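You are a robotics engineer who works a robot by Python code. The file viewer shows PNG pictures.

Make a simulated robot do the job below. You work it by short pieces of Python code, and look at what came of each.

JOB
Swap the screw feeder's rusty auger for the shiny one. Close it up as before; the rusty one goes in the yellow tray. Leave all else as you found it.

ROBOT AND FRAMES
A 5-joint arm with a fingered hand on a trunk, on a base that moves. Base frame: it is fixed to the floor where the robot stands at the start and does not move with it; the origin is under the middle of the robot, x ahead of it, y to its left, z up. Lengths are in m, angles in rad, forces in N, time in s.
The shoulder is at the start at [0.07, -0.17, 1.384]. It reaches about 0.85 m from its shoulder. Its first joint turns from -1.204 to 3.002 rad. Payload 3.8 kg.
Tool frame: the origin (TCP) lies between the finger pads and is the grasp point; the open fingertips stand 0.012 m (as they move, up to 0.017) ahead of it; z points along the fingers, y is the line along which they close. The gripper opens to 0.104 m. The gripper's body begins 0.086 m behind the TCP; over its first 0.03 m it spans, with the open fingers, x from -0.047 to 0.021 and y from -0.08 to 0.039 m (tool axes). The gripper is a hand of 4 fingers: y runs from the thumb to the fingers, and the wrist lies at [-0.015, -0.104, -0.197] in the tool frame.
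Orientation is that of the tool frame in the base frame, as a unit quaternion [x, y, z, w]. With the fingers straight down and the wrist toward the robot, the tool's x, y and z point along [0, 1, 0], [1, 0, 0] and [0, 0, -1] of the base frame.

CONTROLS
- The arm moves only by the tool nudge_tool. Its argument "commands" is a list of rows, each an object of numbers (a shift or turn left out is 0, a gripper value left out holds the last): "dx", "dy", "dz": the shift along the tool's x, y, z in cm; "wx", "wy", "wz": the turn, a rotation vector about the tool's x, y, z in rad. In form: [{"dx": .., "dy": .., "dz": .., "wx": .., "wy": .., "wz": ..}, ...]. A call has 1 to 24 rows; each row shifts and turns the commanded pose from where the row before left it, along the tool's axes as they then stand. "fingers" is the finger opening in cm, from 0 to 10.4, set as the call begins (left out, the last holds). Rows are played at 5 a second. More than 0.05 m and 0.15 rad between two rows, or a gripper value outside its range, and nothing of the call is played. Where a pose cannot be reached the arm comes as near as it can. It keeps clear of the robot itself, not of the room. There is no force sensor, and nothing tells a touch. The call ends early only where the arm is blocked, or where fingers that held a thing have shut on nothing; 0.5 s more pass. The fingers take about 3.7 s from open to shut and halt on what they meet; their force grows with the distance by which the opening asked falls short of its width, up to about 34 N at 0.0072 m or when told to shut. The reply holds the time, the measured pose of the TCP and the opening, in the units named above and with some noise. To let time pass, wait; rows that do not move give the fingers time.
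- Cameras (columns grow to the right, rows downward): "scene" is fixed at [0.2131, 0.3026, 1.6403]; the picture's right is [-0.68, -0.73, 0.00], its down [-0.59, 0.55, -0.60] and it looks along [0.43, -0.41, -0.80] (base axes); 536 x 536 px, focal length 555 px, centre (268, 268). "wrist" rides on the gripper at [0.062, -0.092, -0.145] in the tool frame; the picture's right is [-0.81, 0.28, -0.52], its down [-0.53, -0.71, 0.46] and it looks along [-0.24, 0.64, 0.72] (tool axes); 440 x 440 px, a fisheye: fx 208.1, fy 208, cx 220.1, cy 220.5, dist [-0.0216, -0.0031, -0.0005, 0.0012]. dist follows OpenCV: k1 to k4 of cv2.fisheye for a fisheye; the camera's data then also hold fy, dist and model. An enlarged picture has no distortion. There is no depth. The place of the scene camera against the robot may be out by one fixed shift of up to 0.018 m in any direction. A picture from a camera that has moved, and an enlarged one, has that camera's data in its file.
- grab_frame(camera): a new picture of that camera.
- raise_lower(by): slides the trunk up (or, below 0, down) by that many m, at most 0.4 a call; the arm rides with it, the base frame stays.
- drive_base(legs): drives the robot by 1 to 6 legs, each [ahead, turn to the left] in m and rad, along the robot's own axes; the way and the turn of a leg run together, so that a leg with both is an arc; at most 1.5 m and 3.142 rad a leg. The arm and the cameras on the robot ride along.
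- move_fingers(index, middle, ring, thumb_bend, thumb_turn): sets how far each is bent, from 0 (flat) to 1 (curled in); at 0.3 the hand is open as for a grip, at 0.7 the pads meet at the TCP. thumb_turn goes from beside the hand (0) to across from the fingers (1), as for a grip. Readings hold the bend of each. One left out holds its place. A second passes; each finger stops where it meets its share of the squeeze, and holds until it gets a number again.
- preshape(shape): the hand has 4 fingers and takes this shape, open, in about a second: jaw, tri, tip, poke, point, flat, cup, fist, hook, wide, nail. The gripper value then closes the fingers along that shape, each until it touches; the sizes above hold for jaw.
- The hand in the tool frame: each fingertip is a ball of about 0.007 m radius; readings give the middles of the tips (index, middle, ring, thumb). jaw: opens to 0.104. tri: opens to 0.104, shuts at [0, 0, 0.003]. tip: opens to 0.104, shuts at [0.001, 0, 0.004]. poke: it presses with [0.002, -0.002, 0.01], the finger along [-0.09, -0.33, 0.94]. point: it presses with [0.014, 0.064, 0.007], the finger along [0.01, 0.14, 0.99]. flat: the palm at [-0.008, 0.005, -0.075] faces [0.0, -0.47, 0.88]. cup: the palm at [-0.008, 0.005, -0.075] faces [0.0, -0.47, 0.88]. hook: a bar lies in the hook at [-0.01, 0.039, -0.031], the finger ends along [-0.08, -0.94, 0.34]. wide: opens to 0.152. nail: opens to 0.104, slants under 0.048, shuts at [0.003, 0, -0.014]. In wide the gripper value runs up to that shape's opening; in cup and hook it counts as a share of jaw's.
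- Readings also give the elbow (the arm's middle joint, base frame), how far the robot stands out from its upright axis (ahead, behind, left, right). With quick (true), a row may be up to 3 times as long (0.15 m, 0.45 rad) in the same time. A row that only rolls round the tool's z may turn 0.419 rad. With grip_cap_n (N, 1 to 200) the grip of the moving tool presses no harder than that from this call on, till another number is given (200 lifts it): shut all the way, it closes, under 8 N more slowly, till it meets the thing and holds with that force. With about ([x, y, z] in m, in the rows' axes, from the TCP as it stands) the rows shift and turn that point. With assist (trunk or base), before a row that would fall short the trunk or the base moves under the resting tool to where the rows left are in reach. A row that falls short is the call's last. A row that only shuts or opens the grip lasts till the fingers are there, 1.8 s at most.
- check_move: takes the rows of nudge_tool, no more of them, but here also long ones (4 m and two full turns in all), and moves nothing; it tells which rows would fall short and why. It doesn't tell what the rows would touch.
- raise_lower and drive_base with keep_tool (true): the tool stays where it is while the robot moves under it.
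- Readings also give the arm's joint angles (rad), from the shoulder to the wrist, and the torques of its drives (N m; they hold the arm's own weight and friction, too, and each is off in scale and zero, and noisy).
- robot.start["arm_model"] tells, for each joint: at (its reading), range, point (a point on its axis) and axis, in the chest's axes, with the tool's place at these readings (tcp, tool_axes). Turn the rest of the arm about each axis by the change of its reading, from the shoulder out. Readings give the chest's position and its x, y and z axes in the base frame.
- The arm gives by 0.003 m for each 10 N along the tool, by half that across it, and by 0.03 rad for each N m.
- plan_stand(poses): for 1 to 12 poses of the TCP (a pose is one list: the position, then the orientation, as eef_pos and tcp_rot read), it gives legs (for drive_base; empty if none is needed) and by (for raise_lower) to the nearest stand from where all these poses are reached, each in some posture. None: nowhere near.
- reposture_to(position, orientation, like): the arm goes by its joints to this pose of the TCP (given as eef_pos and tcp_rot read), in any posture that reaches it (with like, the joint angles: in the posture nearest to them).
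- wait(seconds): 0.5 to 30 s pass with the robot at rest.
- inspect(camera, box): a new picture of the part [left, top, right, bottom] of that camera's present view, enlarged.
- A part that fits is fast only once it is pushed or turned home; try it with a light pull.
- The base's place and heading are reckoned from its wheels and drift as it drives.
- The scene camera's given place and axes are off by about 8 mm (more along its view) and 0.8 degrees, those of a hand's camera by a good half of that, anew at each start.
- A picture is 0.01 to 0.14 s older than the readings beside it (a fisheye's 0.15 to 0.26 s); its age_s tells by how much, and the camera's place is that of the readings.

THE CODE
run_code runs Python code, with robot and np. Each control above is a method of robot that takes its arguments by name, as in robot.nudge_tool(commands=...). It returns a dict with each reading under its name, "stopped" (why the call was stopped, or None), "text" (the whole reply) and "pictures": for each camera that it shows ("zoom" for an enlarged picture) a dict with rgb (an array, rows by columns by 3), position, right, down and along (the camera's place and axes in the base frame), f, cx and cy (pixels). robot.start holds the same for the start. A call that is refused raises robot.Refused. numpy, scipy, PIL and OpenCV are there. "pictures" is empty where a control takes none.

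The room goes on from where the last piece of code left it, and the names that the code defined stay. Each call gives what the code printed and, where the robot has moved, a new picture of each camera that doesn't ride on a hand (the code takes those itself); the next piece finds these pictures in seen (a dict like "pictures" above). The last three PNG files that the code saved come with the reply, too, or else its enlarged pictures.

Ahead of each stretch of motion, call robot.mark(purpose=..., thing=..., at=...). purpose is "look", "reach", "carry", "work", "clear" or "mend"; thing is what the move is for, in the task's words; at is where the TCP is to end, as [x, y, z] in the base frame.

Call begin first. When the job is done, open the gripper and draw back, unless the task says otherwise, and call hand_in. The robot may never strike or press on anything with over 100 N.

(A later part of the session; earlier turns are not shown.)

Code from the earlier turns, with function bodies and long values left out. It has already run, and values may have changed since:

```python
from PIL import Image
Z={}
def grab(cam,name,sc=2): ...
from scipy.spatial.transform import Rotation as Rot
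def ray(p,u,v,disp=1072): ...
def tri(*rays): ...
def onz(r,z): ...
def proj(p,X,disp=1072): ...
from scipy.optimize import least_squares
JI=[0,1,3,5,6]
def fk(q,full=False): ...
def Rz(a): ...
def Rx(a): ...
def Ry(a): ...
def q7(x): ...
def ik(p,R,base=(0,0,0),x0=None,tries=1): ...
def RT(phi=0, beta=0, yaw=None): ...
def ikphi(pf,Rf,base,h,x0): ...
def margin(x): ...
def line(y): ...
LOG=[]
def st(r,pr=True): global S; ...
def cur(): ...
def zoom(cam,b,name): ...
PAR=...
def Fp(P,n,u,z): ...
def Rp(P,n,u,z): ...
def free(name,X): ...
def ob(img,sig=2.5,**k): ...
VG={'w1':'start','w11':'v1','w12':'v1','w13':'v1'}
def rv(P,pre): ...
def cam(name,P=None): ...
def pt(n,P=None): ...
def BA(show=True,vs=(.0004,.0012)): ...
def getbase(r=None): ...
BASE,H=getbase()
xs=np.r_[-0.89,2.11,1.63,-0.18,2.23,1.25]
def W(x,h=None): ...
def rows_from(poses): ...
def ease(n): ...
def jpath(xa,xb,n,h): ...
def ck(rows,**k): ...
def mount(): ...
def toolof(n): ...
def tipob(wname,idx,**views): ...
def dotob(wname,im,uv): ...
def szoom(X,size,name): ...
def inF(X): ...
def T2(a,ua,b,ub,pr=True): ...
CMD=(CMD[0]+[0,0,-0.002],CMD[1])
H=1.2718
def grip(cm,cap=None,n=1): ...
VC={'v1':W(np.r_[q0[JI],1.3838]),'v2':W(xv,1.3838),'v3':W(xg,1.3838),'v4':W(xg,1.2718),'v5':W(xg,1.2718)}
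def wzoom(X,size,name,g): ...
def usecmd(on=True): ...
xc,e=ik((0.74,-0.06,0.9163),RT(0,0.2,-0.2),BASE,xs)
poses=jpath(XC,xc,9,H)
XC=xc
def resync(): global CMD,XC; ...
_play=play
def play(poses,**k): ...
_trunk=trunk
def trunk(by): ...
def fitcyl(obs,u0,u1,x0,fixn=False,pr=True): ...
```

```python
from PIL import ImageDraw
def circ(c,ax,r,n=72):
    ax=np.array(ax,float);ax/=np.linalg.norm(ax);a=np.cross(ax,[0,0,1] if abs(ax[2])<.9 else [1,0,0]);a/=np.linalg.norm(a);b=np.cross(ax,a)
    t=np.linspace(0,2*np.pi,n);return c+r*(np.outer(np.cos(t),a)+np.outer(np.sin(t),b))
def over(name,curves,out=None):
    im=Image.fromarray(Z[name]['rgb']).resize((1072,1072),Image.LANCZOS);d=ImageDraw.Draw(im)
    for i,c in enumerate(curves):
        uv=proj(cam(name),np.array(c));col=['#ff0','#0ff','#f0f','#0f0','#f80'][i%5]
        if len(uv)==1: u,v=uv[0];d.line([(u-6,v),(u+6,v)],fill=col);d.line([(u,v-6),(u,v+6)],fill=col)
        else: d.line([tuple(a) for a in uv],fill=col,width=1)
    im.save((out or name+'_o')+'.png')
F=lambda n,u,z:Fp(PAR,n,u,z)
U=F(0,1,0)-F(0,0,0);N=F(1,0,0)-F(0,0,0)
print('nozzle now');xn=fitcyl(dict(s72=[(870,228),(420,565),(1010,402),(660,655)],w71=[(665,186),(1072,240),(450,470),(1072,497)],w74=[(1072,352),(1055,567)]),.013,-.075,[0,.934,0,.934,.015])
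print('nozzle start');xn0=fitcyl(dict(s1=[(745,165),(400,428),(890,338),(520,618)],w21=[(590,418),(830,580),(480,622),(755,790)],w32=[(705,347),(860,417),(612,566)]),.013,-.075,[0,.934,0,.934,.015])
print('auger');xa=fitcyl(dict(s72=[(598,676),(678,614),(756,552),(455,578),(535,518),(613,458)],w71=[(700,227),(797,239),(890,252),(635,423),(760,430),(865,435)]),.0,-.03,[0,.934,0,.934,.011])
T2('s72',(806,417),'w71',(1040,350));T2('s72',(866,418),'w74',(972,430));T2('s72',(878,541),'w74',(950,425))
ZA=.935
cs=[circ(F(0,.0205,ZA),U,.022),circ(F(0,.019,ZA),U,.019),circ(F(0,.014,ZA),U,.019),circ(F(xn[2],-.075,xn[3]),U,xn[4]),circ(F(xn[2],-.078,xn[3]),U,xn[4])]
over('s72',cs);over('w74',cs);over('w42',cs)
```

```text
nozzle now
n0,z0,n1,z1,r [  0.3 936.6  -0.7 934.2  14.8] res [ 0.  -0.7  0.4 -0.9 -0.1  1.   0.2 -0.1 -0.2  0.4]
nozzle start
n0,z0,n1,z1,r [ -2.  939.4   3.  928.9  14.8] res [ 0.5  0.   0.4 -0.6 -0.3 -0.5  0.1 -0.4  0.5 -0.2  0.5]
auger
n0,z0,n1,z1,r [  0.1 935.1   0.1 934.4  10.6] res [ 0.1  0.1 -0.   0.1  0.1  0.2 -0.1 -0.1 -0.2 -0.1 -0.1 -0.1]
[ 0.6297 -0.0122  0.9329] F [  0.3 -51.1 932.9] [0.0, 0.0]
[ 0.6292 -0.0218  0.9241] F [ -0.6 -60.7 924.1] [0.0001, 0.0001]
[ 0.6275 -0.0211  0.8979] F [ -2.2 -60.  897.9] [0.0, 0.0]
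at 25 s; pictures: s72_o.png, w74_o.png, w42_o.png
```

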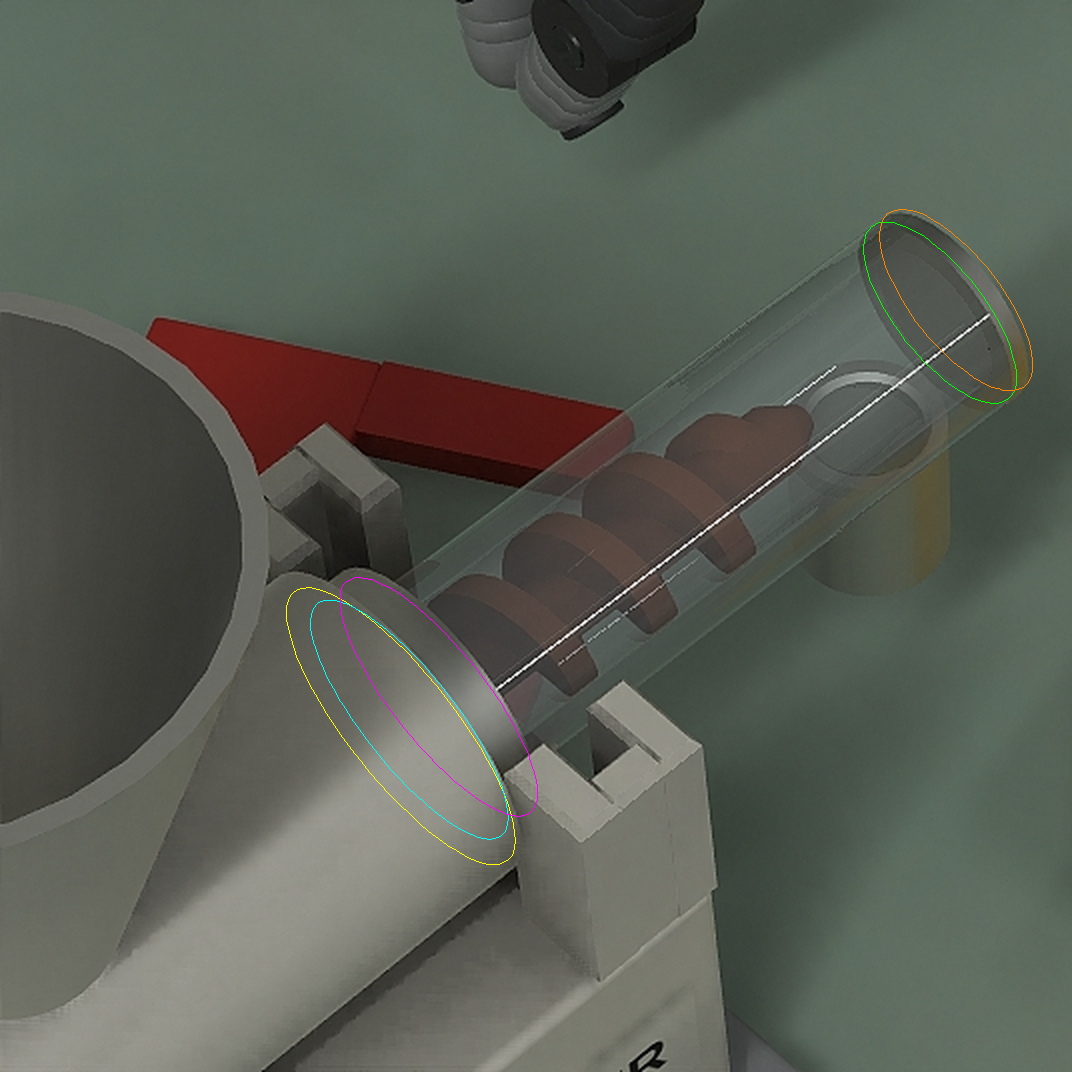

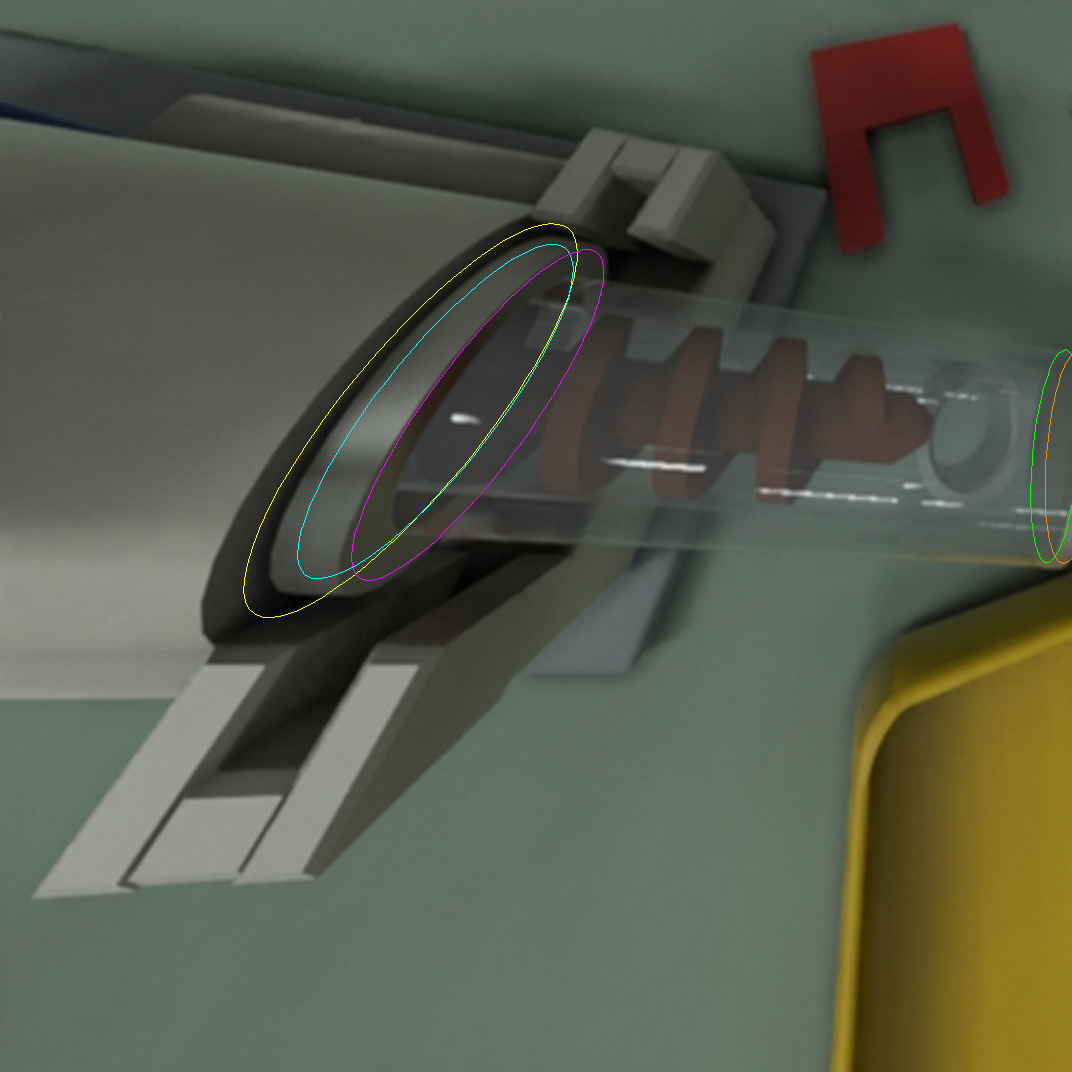

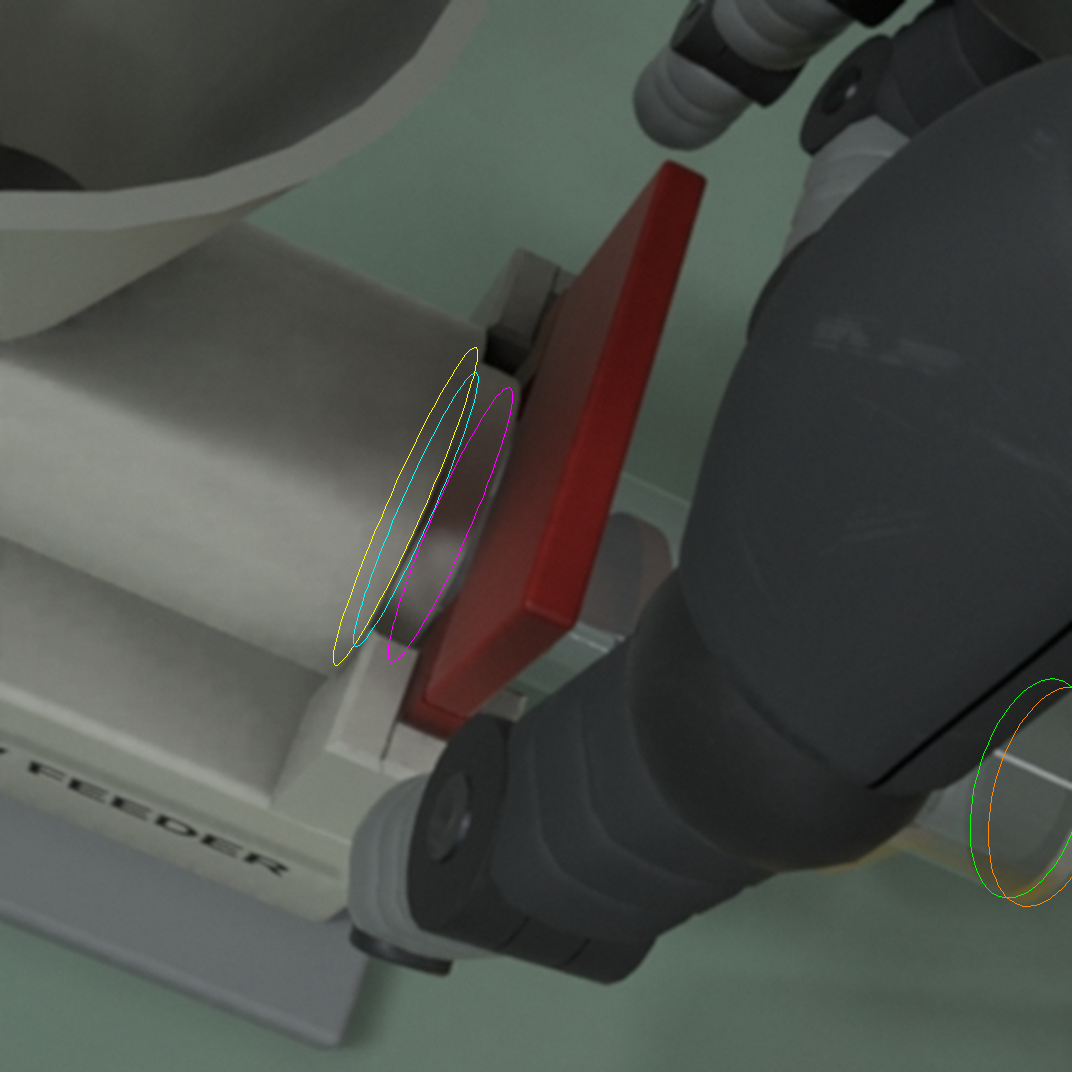

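```python
from scipy.interpolate import PchipInterpolator
YAW=PAR['fyaw'];ZA=0.9354
def RTw(yaw,phi,beta): return RT(phi,beta,yaw)
def ypb(R):
    s=least_squares(lambda a:Rot.from_matrix(RTw(*a)@R.T).as_rotvec(),[0,0,0]);return s.x
def cpath(way,n,e=True):
    """way: list of (p,yaw,beta); roll phi is solved for the present trunk height"""
    y0,ph,b0=ypb(CMD[1]);A=np.array([np.r_[CMD[0],y0,b0]]+[np.r_[p,y,b] for p,y,b in way])
    d=np.r_[0,np.cumsum(np.linalg.norm(np.diff(A,axis=0)*[1,1,1,.15,.15],axis=1))];f=PchipInterpolator(d/d[-1],A)
    x=np.r_[XC[:5],ph];poses=[CMD];info=[]
    for s in (ease(n) if e else np.linspace(0,1,n+1))[1:]:
        a=f(min(s,1));x,er=ikphi(a[:3],lambda q:RTw(a[3],q,a[4]),BASE,H,x)
        assert er<2e-4 and margin(x)>0.02,(s,er,x)
        poses.append((a[:3],RTw(a[3],x[5],a[4])));info.append(round(float(x[5]),3))
    print('phi',info)
    return poses,np.r_[x[:5],H]
def go(way,n,e=True,**k):
    global XC
    poses,x=cpath(way,n,e);r=play(poses,**k);XC=x;return r
pn_=F(0,-0.030,0.9362)
xn_,e=ik(pn_,RT(0.1,0),BASE,xs);print(xn_)
sv=(CMD,H);CMD=(CMD[0]+[0,0,xn_[5]-H],CMD[1]);H=xn_[5]
way=[(F(0.012,-0.034,0.988),YAW,0.03),(F(0,-0.030,0.965),YAW,0),(pn_,YAW,0)]
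try: poses,x=cpath(way,11);print([p for p,R in poses])
finally: CMD,H=sv
robot.mark(purpose='reach',thing='clear nozzle of the screw feeder',at=list(pn_))
trunk(xn_[5]-H)
r=st(robot.preshape(shape='tri'));print(r['fingertips'])
r=go(way,11,fingers=5.0);print(r['fingertips'])
wzoom(F(0,-0.015,.935),110,'w81','v8');szoom(F(0,-0.02,.94),90,'s81')
```

```text
[-0.9238  2.2367  1.7757 -0.3522  2.3684  1.256 ]
phi [0.078, 0.14, 0.187, 0.22, 0.24, 0.249, 0.25, 0.222, 0.172, 0.129, 0.1]
[array([ 0.7231, -0.0443,  1.0205]), array([ 0.7155, -0.0389,  1.0203]), array([ 0.7043, -0.0311,  1.0191]), array([ 0.6909, -0.0221,  1.0163]), array([ 0.6768, -0.013 ,  1.0114]), array([ 0.663 , -0.005 ,  1.0044]), array([0.6504, 0.0014, 0.9959]), array([0.6394, 0.0058, 0.9865]), array([0.6299, 0.0086, 0.971 ]), array([0.6288, 0.0089, 0.9563]), array([0.6288, 0.0089, 0.9443]), array([0.6288, 0.0089, 0.9362])]
t 26.8 stop None p [0.7225, -0.0447, 1.0197] q [0.757, 0.646, 0.075, -0.068] gap 0.0001 
  j [-0.963, 2.347, 0.0, 1.199, 0.0, 0.29, 2.756] tq [12.8, 6.55, 0.21, -4.32, -0.12, -0.42, 0.17] 
  base [0.0149, 0.3129, 0.198] chest [0.0188, 0.3129, 1.2552] bend [0.69, 0.97, 0.99, 0.71, 1.0]
  H 1.256 [-0.708, 0.232] err mm [-0.6 -0.4 -0.8] mrad [1.8 0.6 1.4]
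t 27.6 stop None p [0.7225, -0.0444, 1.02] q [0.757, 0.646, 0.075, -0.068] gap 0.0933 
  j [-0.963, 2.347, 0.0, 1.197, 0.0, 0.29, 2.756] tq [13.5, 5.79, 0.12, -4.41, -0.06, -0.63, 0.12] 
  base [0.0149, 0.3129, 0.198] chest [0.0186, 0.3133, 1.2552] bend [0.32, 0.36, 0.95, 0.34, 0.97]
[[0.008, 0.0573, 0.0025], [-0.0083, 0.051, 0.004], [-0.0251, -0.0084, -0.0556], [0.0003, -0.0591, 0.0015]]
phi [0.078, 0.14, 0.187, 0.22, 0.24, 0.249, 0.25, 0.222, 0.173, 0.129, 0.1]
t 30.6 stop None p [0.6294, 0.0074, 0.9347] q [0.696, 0.717, 0.036, 0.034] gap 0.0496 
  j [-0.922, 2.232, 0.0, 1.775, 0.0, -0.349, 2.365] tq [10.92, 6.01, 0.18, -1.77, -0.15, -0.66, 0.14] 
  base [0.0149, 0.3129, 0.198] chest [0.0185, 0.3132, 1.2552] bend [0.51, 0.51, 0.95, 0.51, 1.0]
  err mm [ 0.6 -1.5 -1.5] mrad [ 1.3  1.1 -0.4]
[[0.0093, 0.0324, 0.004], [-0.009, 0.0323, 0.0039], [-0.0253, -0.0068, -0.0549], [-0.0001, -0.0333, 0.0034]]
at 31 s; pictures: scene, w81.png, s81.png
```

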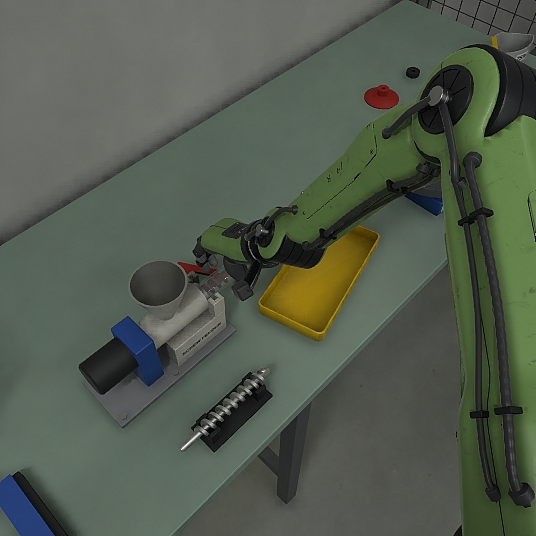

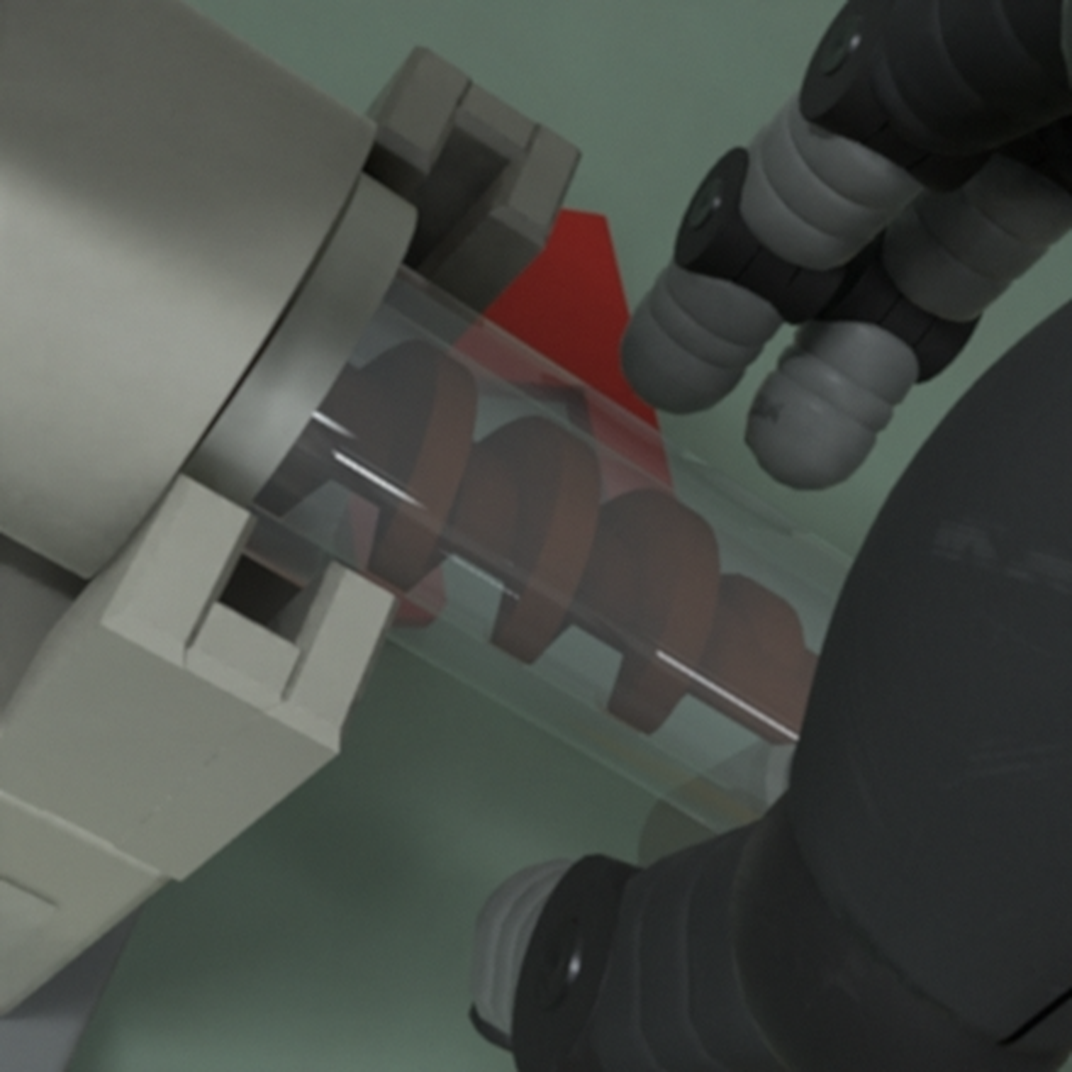

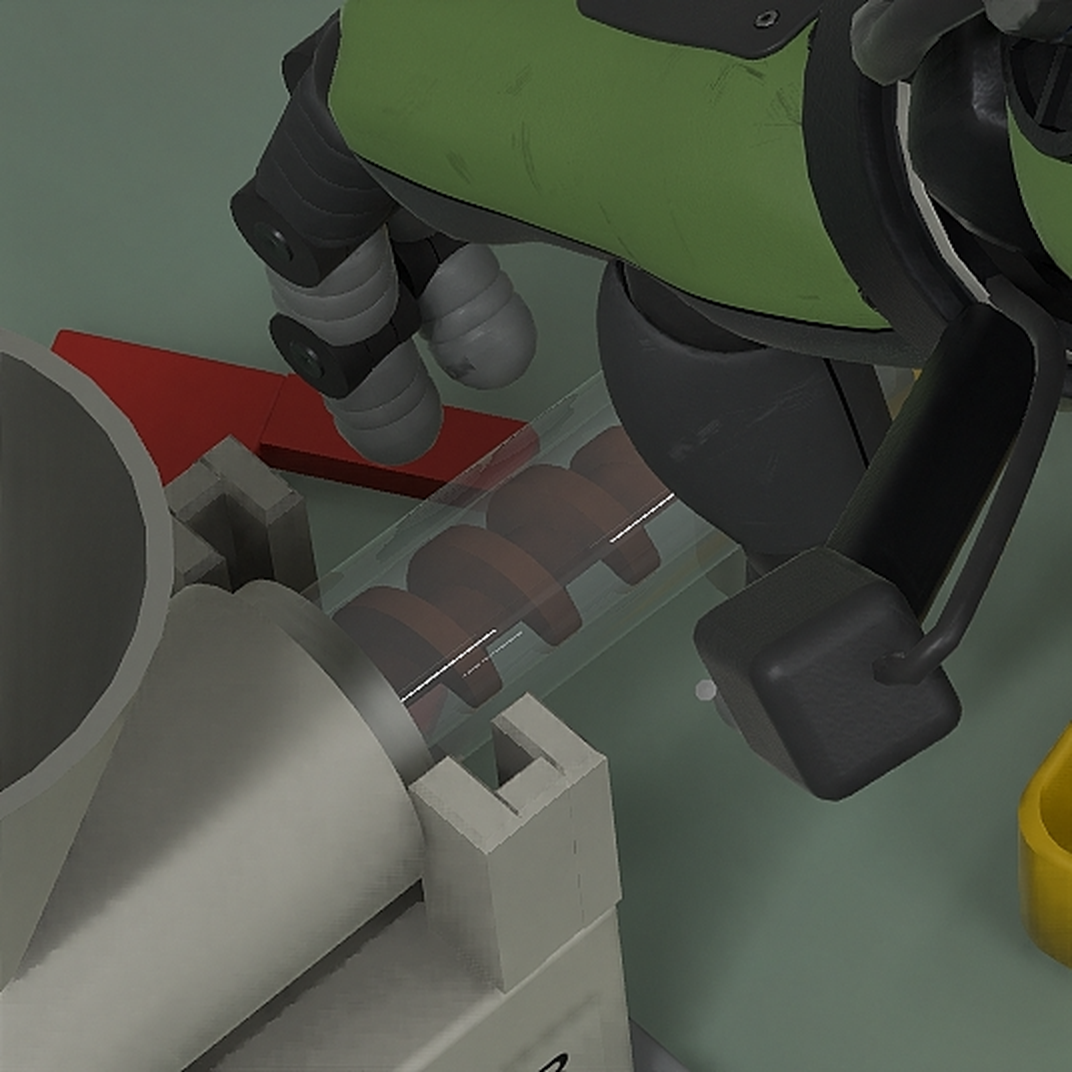

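```python
def loc(g,obs,dot=None,sp=.002,sr=.002):
    """fit this view's pose to the fixed model; returns true tool pose"""
    usecmd()
    wn=[n for n in VG if VG[n]==g][0];w=Z[wn];M=np.c_[w['right'],w['down'],w['along']]
    def f(x):
        for i in range(3): PAR[f'{g}p{i}']=float(x[i]);PAR[f'{g}r{i}']=float(x[3+i])
        r=[x[:3]/sp,x[3:]/sr]
        for im,d in obs.items():
            r.append(((proj(cam(im),np.array([pt(n) for n in d]))-np.array(list(d.values())))/2.5).ravel())
        if dot: r.append((proj(cam(dot[0]),w['position']+x[:3]+M@rv(PAR,'dot'))[0]-dot[1])/2)
        return np.concatenate(r)
    s=least_squares(f,np.zeros(6),x_scale=.001);f(s.x)
    D=Rot.from_rotvec(s.x[3:]).as_matrix();p,R=VC[g];pt_=w['position']+s.x[:3]+D@(p-w['position'])
    print('loc',g,'true-cmd mm',((pt_-p)*1e3).round(1),'mrad',(s.x[3:]*1e3).round(1),'F',(inF(pt_)*1e3).round(1),'res',s.fun[6:].round(1))
    TP[g]=(pt_,D@R);return pt_,D@R
TP={}
p,R=loc('v8',dict(w81=dict(o_nob=(102,624),o_nof=(339,752),o_nib=(183,473),o_nif=(397,596),o_fob=(420,45),o_fof=(581,153),o_fif=(540,250),o_nof0=(181,880))),('s81',(706,690)))
T2('s81',(393,414),'w81',(680,354));T2('s81',(487,339),'w81',(807,430))
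print([(inF(p+R@t)*1e3).round(1) for t in S['fingertips']])
def ctrl_off():
    c=robot.check_move(commands=[dict(dx=0)])['fingertips at the last pose, as now bent (base frame)']
    return (np.array(c)-(CMD[0]+np.array(S['fingertips'])@CMD[1].T)).mean(0)*1e3
print(ctrl_off())
```

```text
loc v8 true-cmd mm [-0.2 -0.7 -0.5] mrad [ 2.  -1.3  1.1] F [ -0.2 -30.7 935.7] res [ 0.8 -0.8 -0.6 -1.3  0.5  0.7  0.9  0.7 -1.1  0.8 -0.3  0.6  1.1 -1.4 -1.6  0.  -1.  -0.3]
[0.6594 0.0177 0.9351] F [ 30.9 -22.1 935.1] [0.0, 0.0]
[0.6599 0.0008 0.9358] F [ 30.8 -39.  935.8] [0.0001, 0.0001]
[array([ 32.4, -21.4, 935. ]), array([ 32.4, -39.7, 935.1]), array([-12.5, -56.1, 989.6]), array([-33. , -30.8, 928.9])]
[-0.2663 -0.7661 -0.1601]
at 31 s; pictures: scene
```

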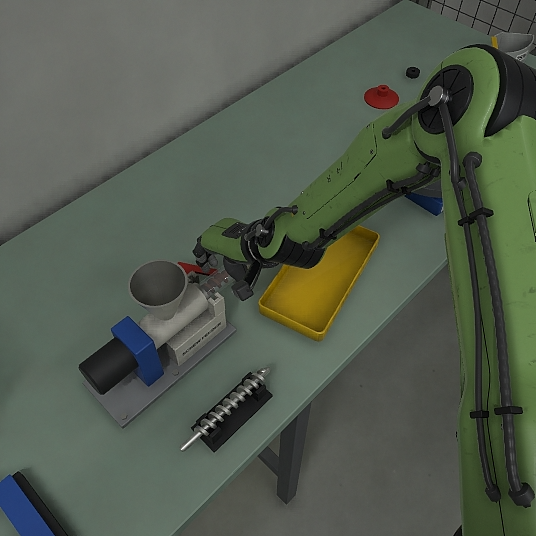

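```python
CMD=(CMD[0]+[-0.0002,-0.0007,-0.0002],CMD[1])
r=grip(0,12)
wzoom(F(0,-0.015,.935),110,'w91','v9');szoom(F(0,-0.02,.94),90,'s91')
NOZ_GRIP=(CMD[0].copy(),CMD[1].copy(),H,XC.copy())
```

```text
t 32.5 stop None p [0.6293, 0.0072, 0.9352] q [0.697, 0.716, 0.036, 0.034] gap 0.0236 
  j [-0.925, 2.238, 0.0, 1.773, 0.0, -0.349, 2.37] tq [10.72, 5.94, 0.12, -1.93, -0.1, -0.52, 0.16] 
  base [0.0149, 0.3129, 0.198] chest [0.0189, 0.3132, 1.2552] bend [0.61, 0.62, 0.99, 0.6, 1.0]
  tips [[0.0089, 0.0173, 0.004], [-0.0086, 0.0187, 0.0038], [-0.0251, -0.0065, -0.0622], [0.0001, -0.021, 0.0028]]
  err mm [ 0.7 -1.  -0.8] mrad [ 1.5  1.1 -3.2]
at 32 s; pictures: scene, w91.png, s91.png
```

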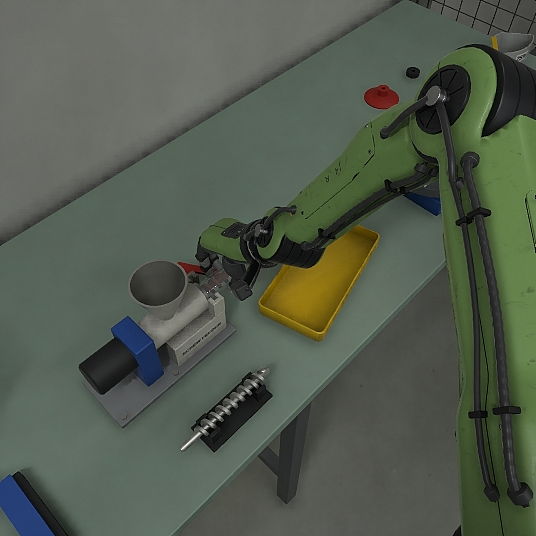

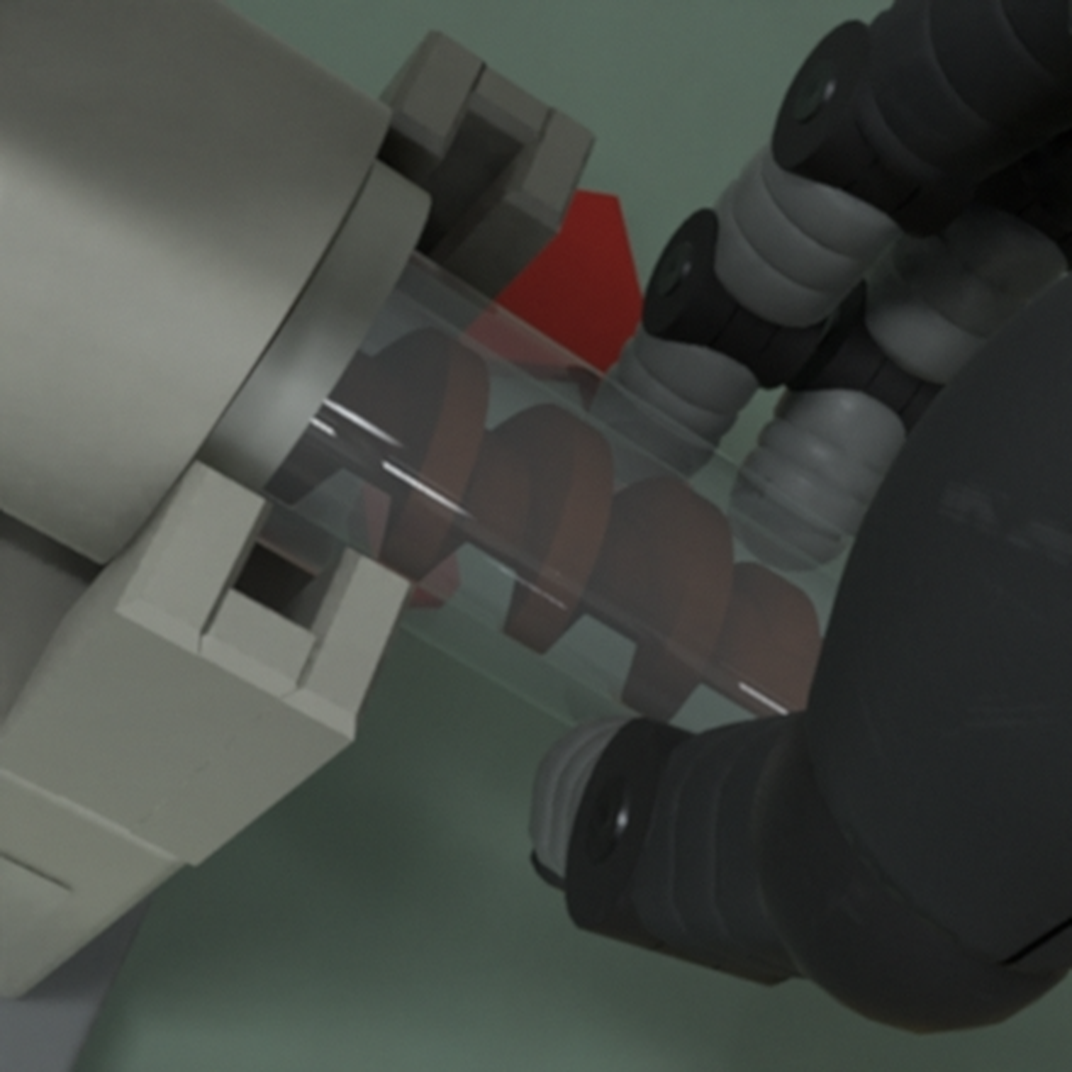

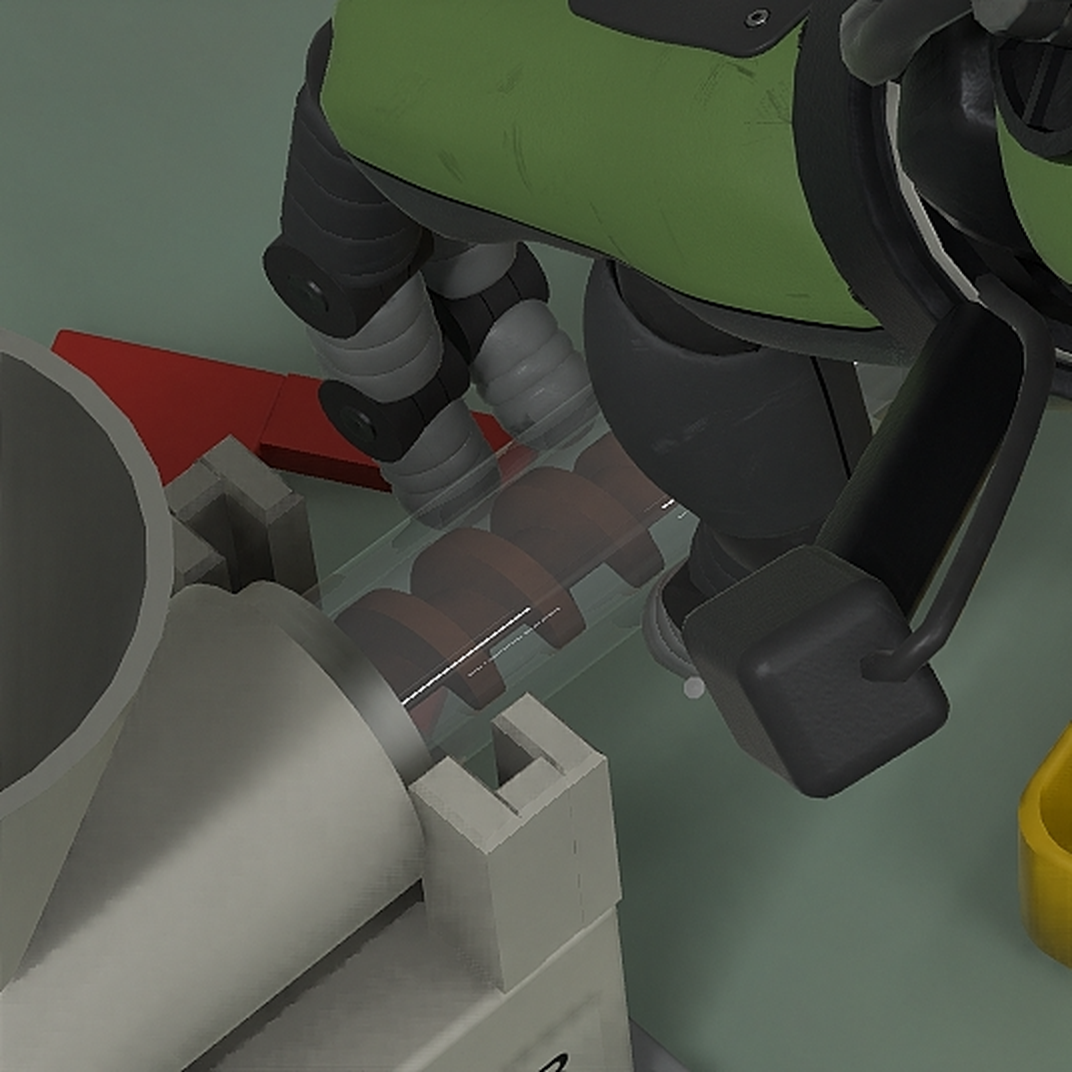

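```python
robot.mark(purpose='work',thing='clear nozzle of the screw feeder',at=list(CMD[0]-0.095*U))
r=go([(CMD[0]-0.05*U,YAW,0)],8);print(r['fingertips'])
wzoom(F(0,-0.03,.935),130,'w101','v10');szoom(F(0,-0.04,.94),100,'s101')
```

```text
phi [0.101, 0.103, 0.105, 0.107, 0.11, 0.113, 0.114, 0.115]
t 34.6 stop None p [0.6291, -0.042, 0.9348] q [0.695, 0.717, 0.04, 0.038] gap 0.0228 
  j [-0.887, 2.098, 0.0, 1.676, 0.0, -0.237, 2.224] tq [11.13, 6.83, 0.34, -2.38, -0.08, -0.61, 0.09] 
  base [0.0149, 0.3129, 0.198] chest [0.0189, 0.3131, 1.2552] bend [0.61, 0.62, 1.0, 0.6, 1.0]
  err mm [-1.  -0.2 -1.2] mrad [1.  5.1 1. ]
[[0.0089, 0.0173, 0.004], [-0.0086, 0.0187, 0.0038], [-0.0256, -0.0049, -0.0653], [0.0001, -0.021, 0.0028]]
at 35 s; pictures: scene, w101.png, s101.png
```

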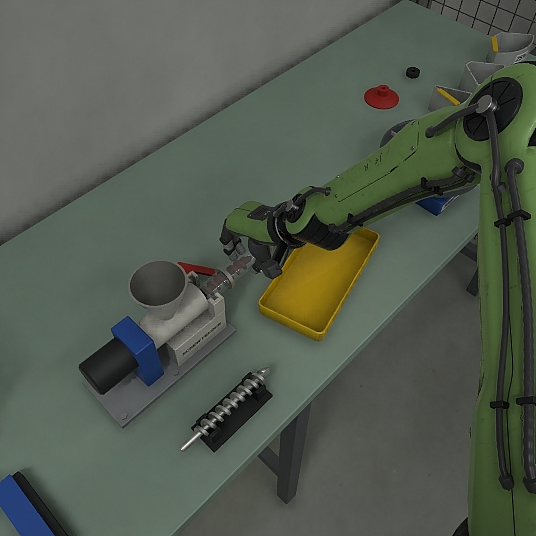

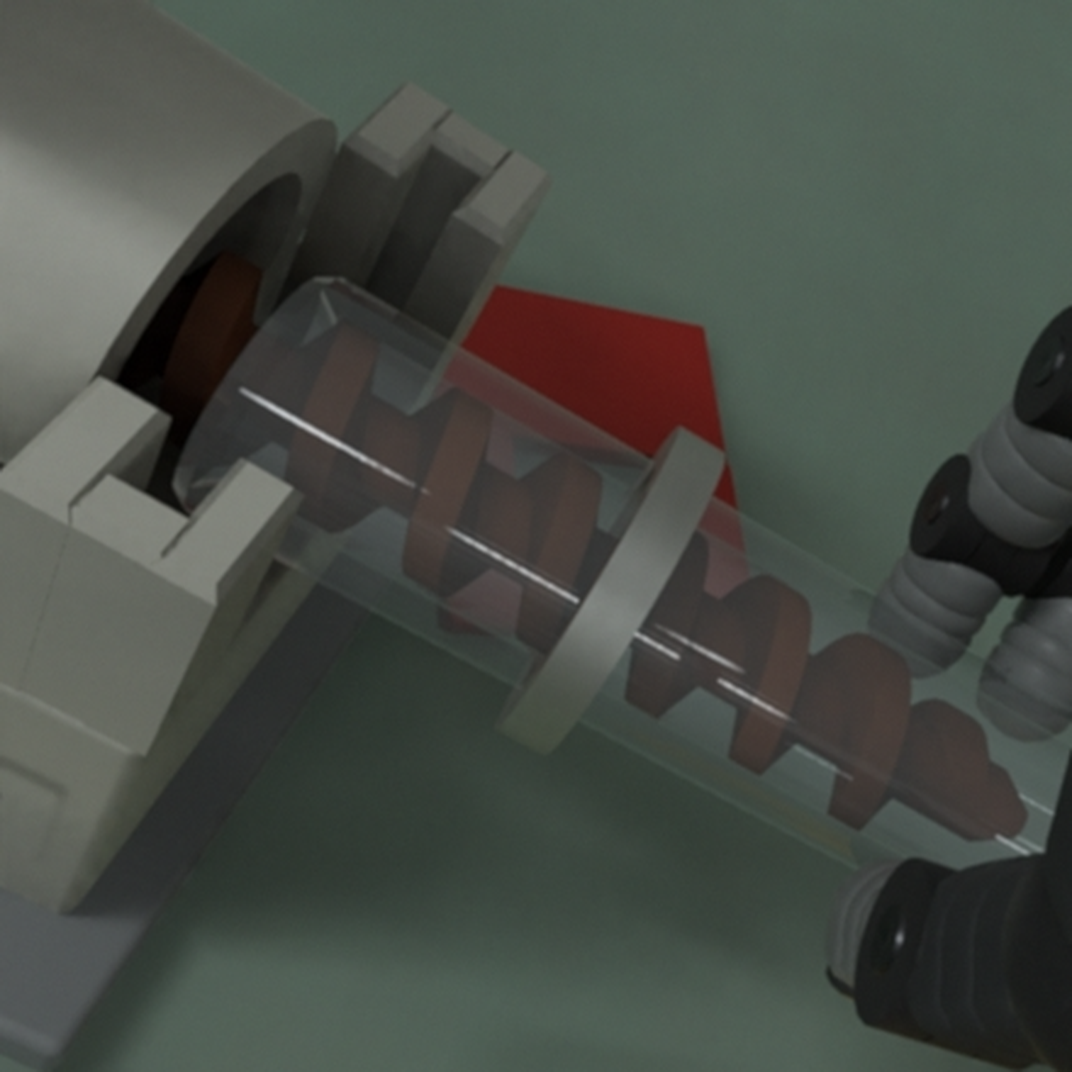

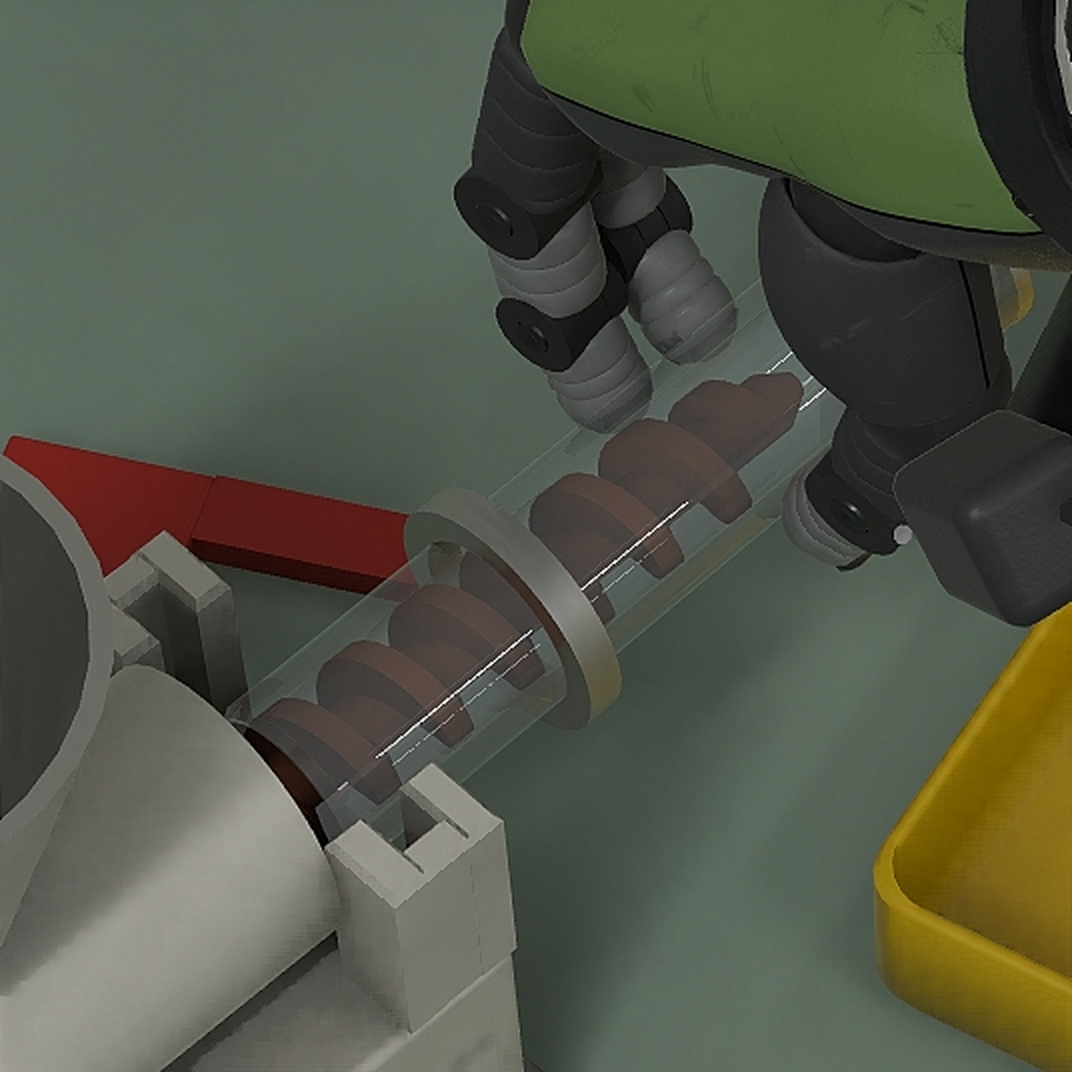

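```python
p,R=loc('v10',dict(w101=dict(o_nof=(214,605),o_nib=(101,376),o_nif=(303,494),o_fob=(408,83),o_fof=(551,177),o_fif=(501,246),o_nof0=(146,756))),('s101',(903,534)))
print('auger tip');T2('s101',(797,383),'w101',(1021,817))
print('nozzle');xn=fitcyl(dict(s101=[(245,702),(400,578),(490,502),(750,292),(455,788),(620,655),(775,528)],w101=[(345,279),(640,457),(720,500),(865,587),(290,568),(510,686),(590,726),(850,865)]),.01,-.08,[0,.934,0,.934,.015])
print('auger');xa=fitcyl(dict(s101=[(472,728),(543,671),(683,559),(752,504),(340,648),(411,592),(552,480),(622,426)],w101=[(378,338),(488,403),(598,474),(657,717),(760,773),(858,828),(333,533),(263,265)]),.01,-.08,[0,.934,0,.934,.011])
cs=[circ(F(0,.0205,ZA),U,.0245),circ(F(0,.0205,ZA),U,.016),circ(F(xn[0],.009,xn[1]),U,.0148),circ(F((xn[0]+xn[2])/2,-.0305,(xn[1]+xn[3])/2),U,.0205),circ(F((xn[0]+xn[2])/2,-.0355,(xn[1]+xn[3])/2),U,.0205)]
over('s101',cs);over('w101',cs)
```

```text
loc v10 true-cmd mm [-0.2  1.6 -0.7] mrad [1.7 1.9 1.7] F [ -0.3 -79.1 935.3] res [ 0.7 -1.   0.4  0.7 -0.  -0.4 -1.3  0.3  0.1  1.4 -0.2 -0.7 -0.9 -0.1 -0.5  0.6]
auger tip
[ 0.6254 -0.0489  0.9389] F [ -5.2 -87.6 938.9] [0.0002, 0.0002]
nozzle
n0,z0,n1,z1,r [ -4.7 934.8  -4.1 937.2  14.6] res [-0.1 -0.2  0.1  0.2 -0.5  0.   0.2  0.2 -0.2  0.2 -0.   0.1  0.2 -0.1 -0.1]
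auger
n0,z0,n1,z1,r [ -0.7 931.3   1.1 929.1  10.6] res [-0.  -0.   0.1  0.1 -0.  -0.   0.1  0.  -0.1  0.1 -0.3  0.1 -0.1 -0.2  0.   0.2]
at 35 s; pictures: s101_o.png, w101_o.png
```

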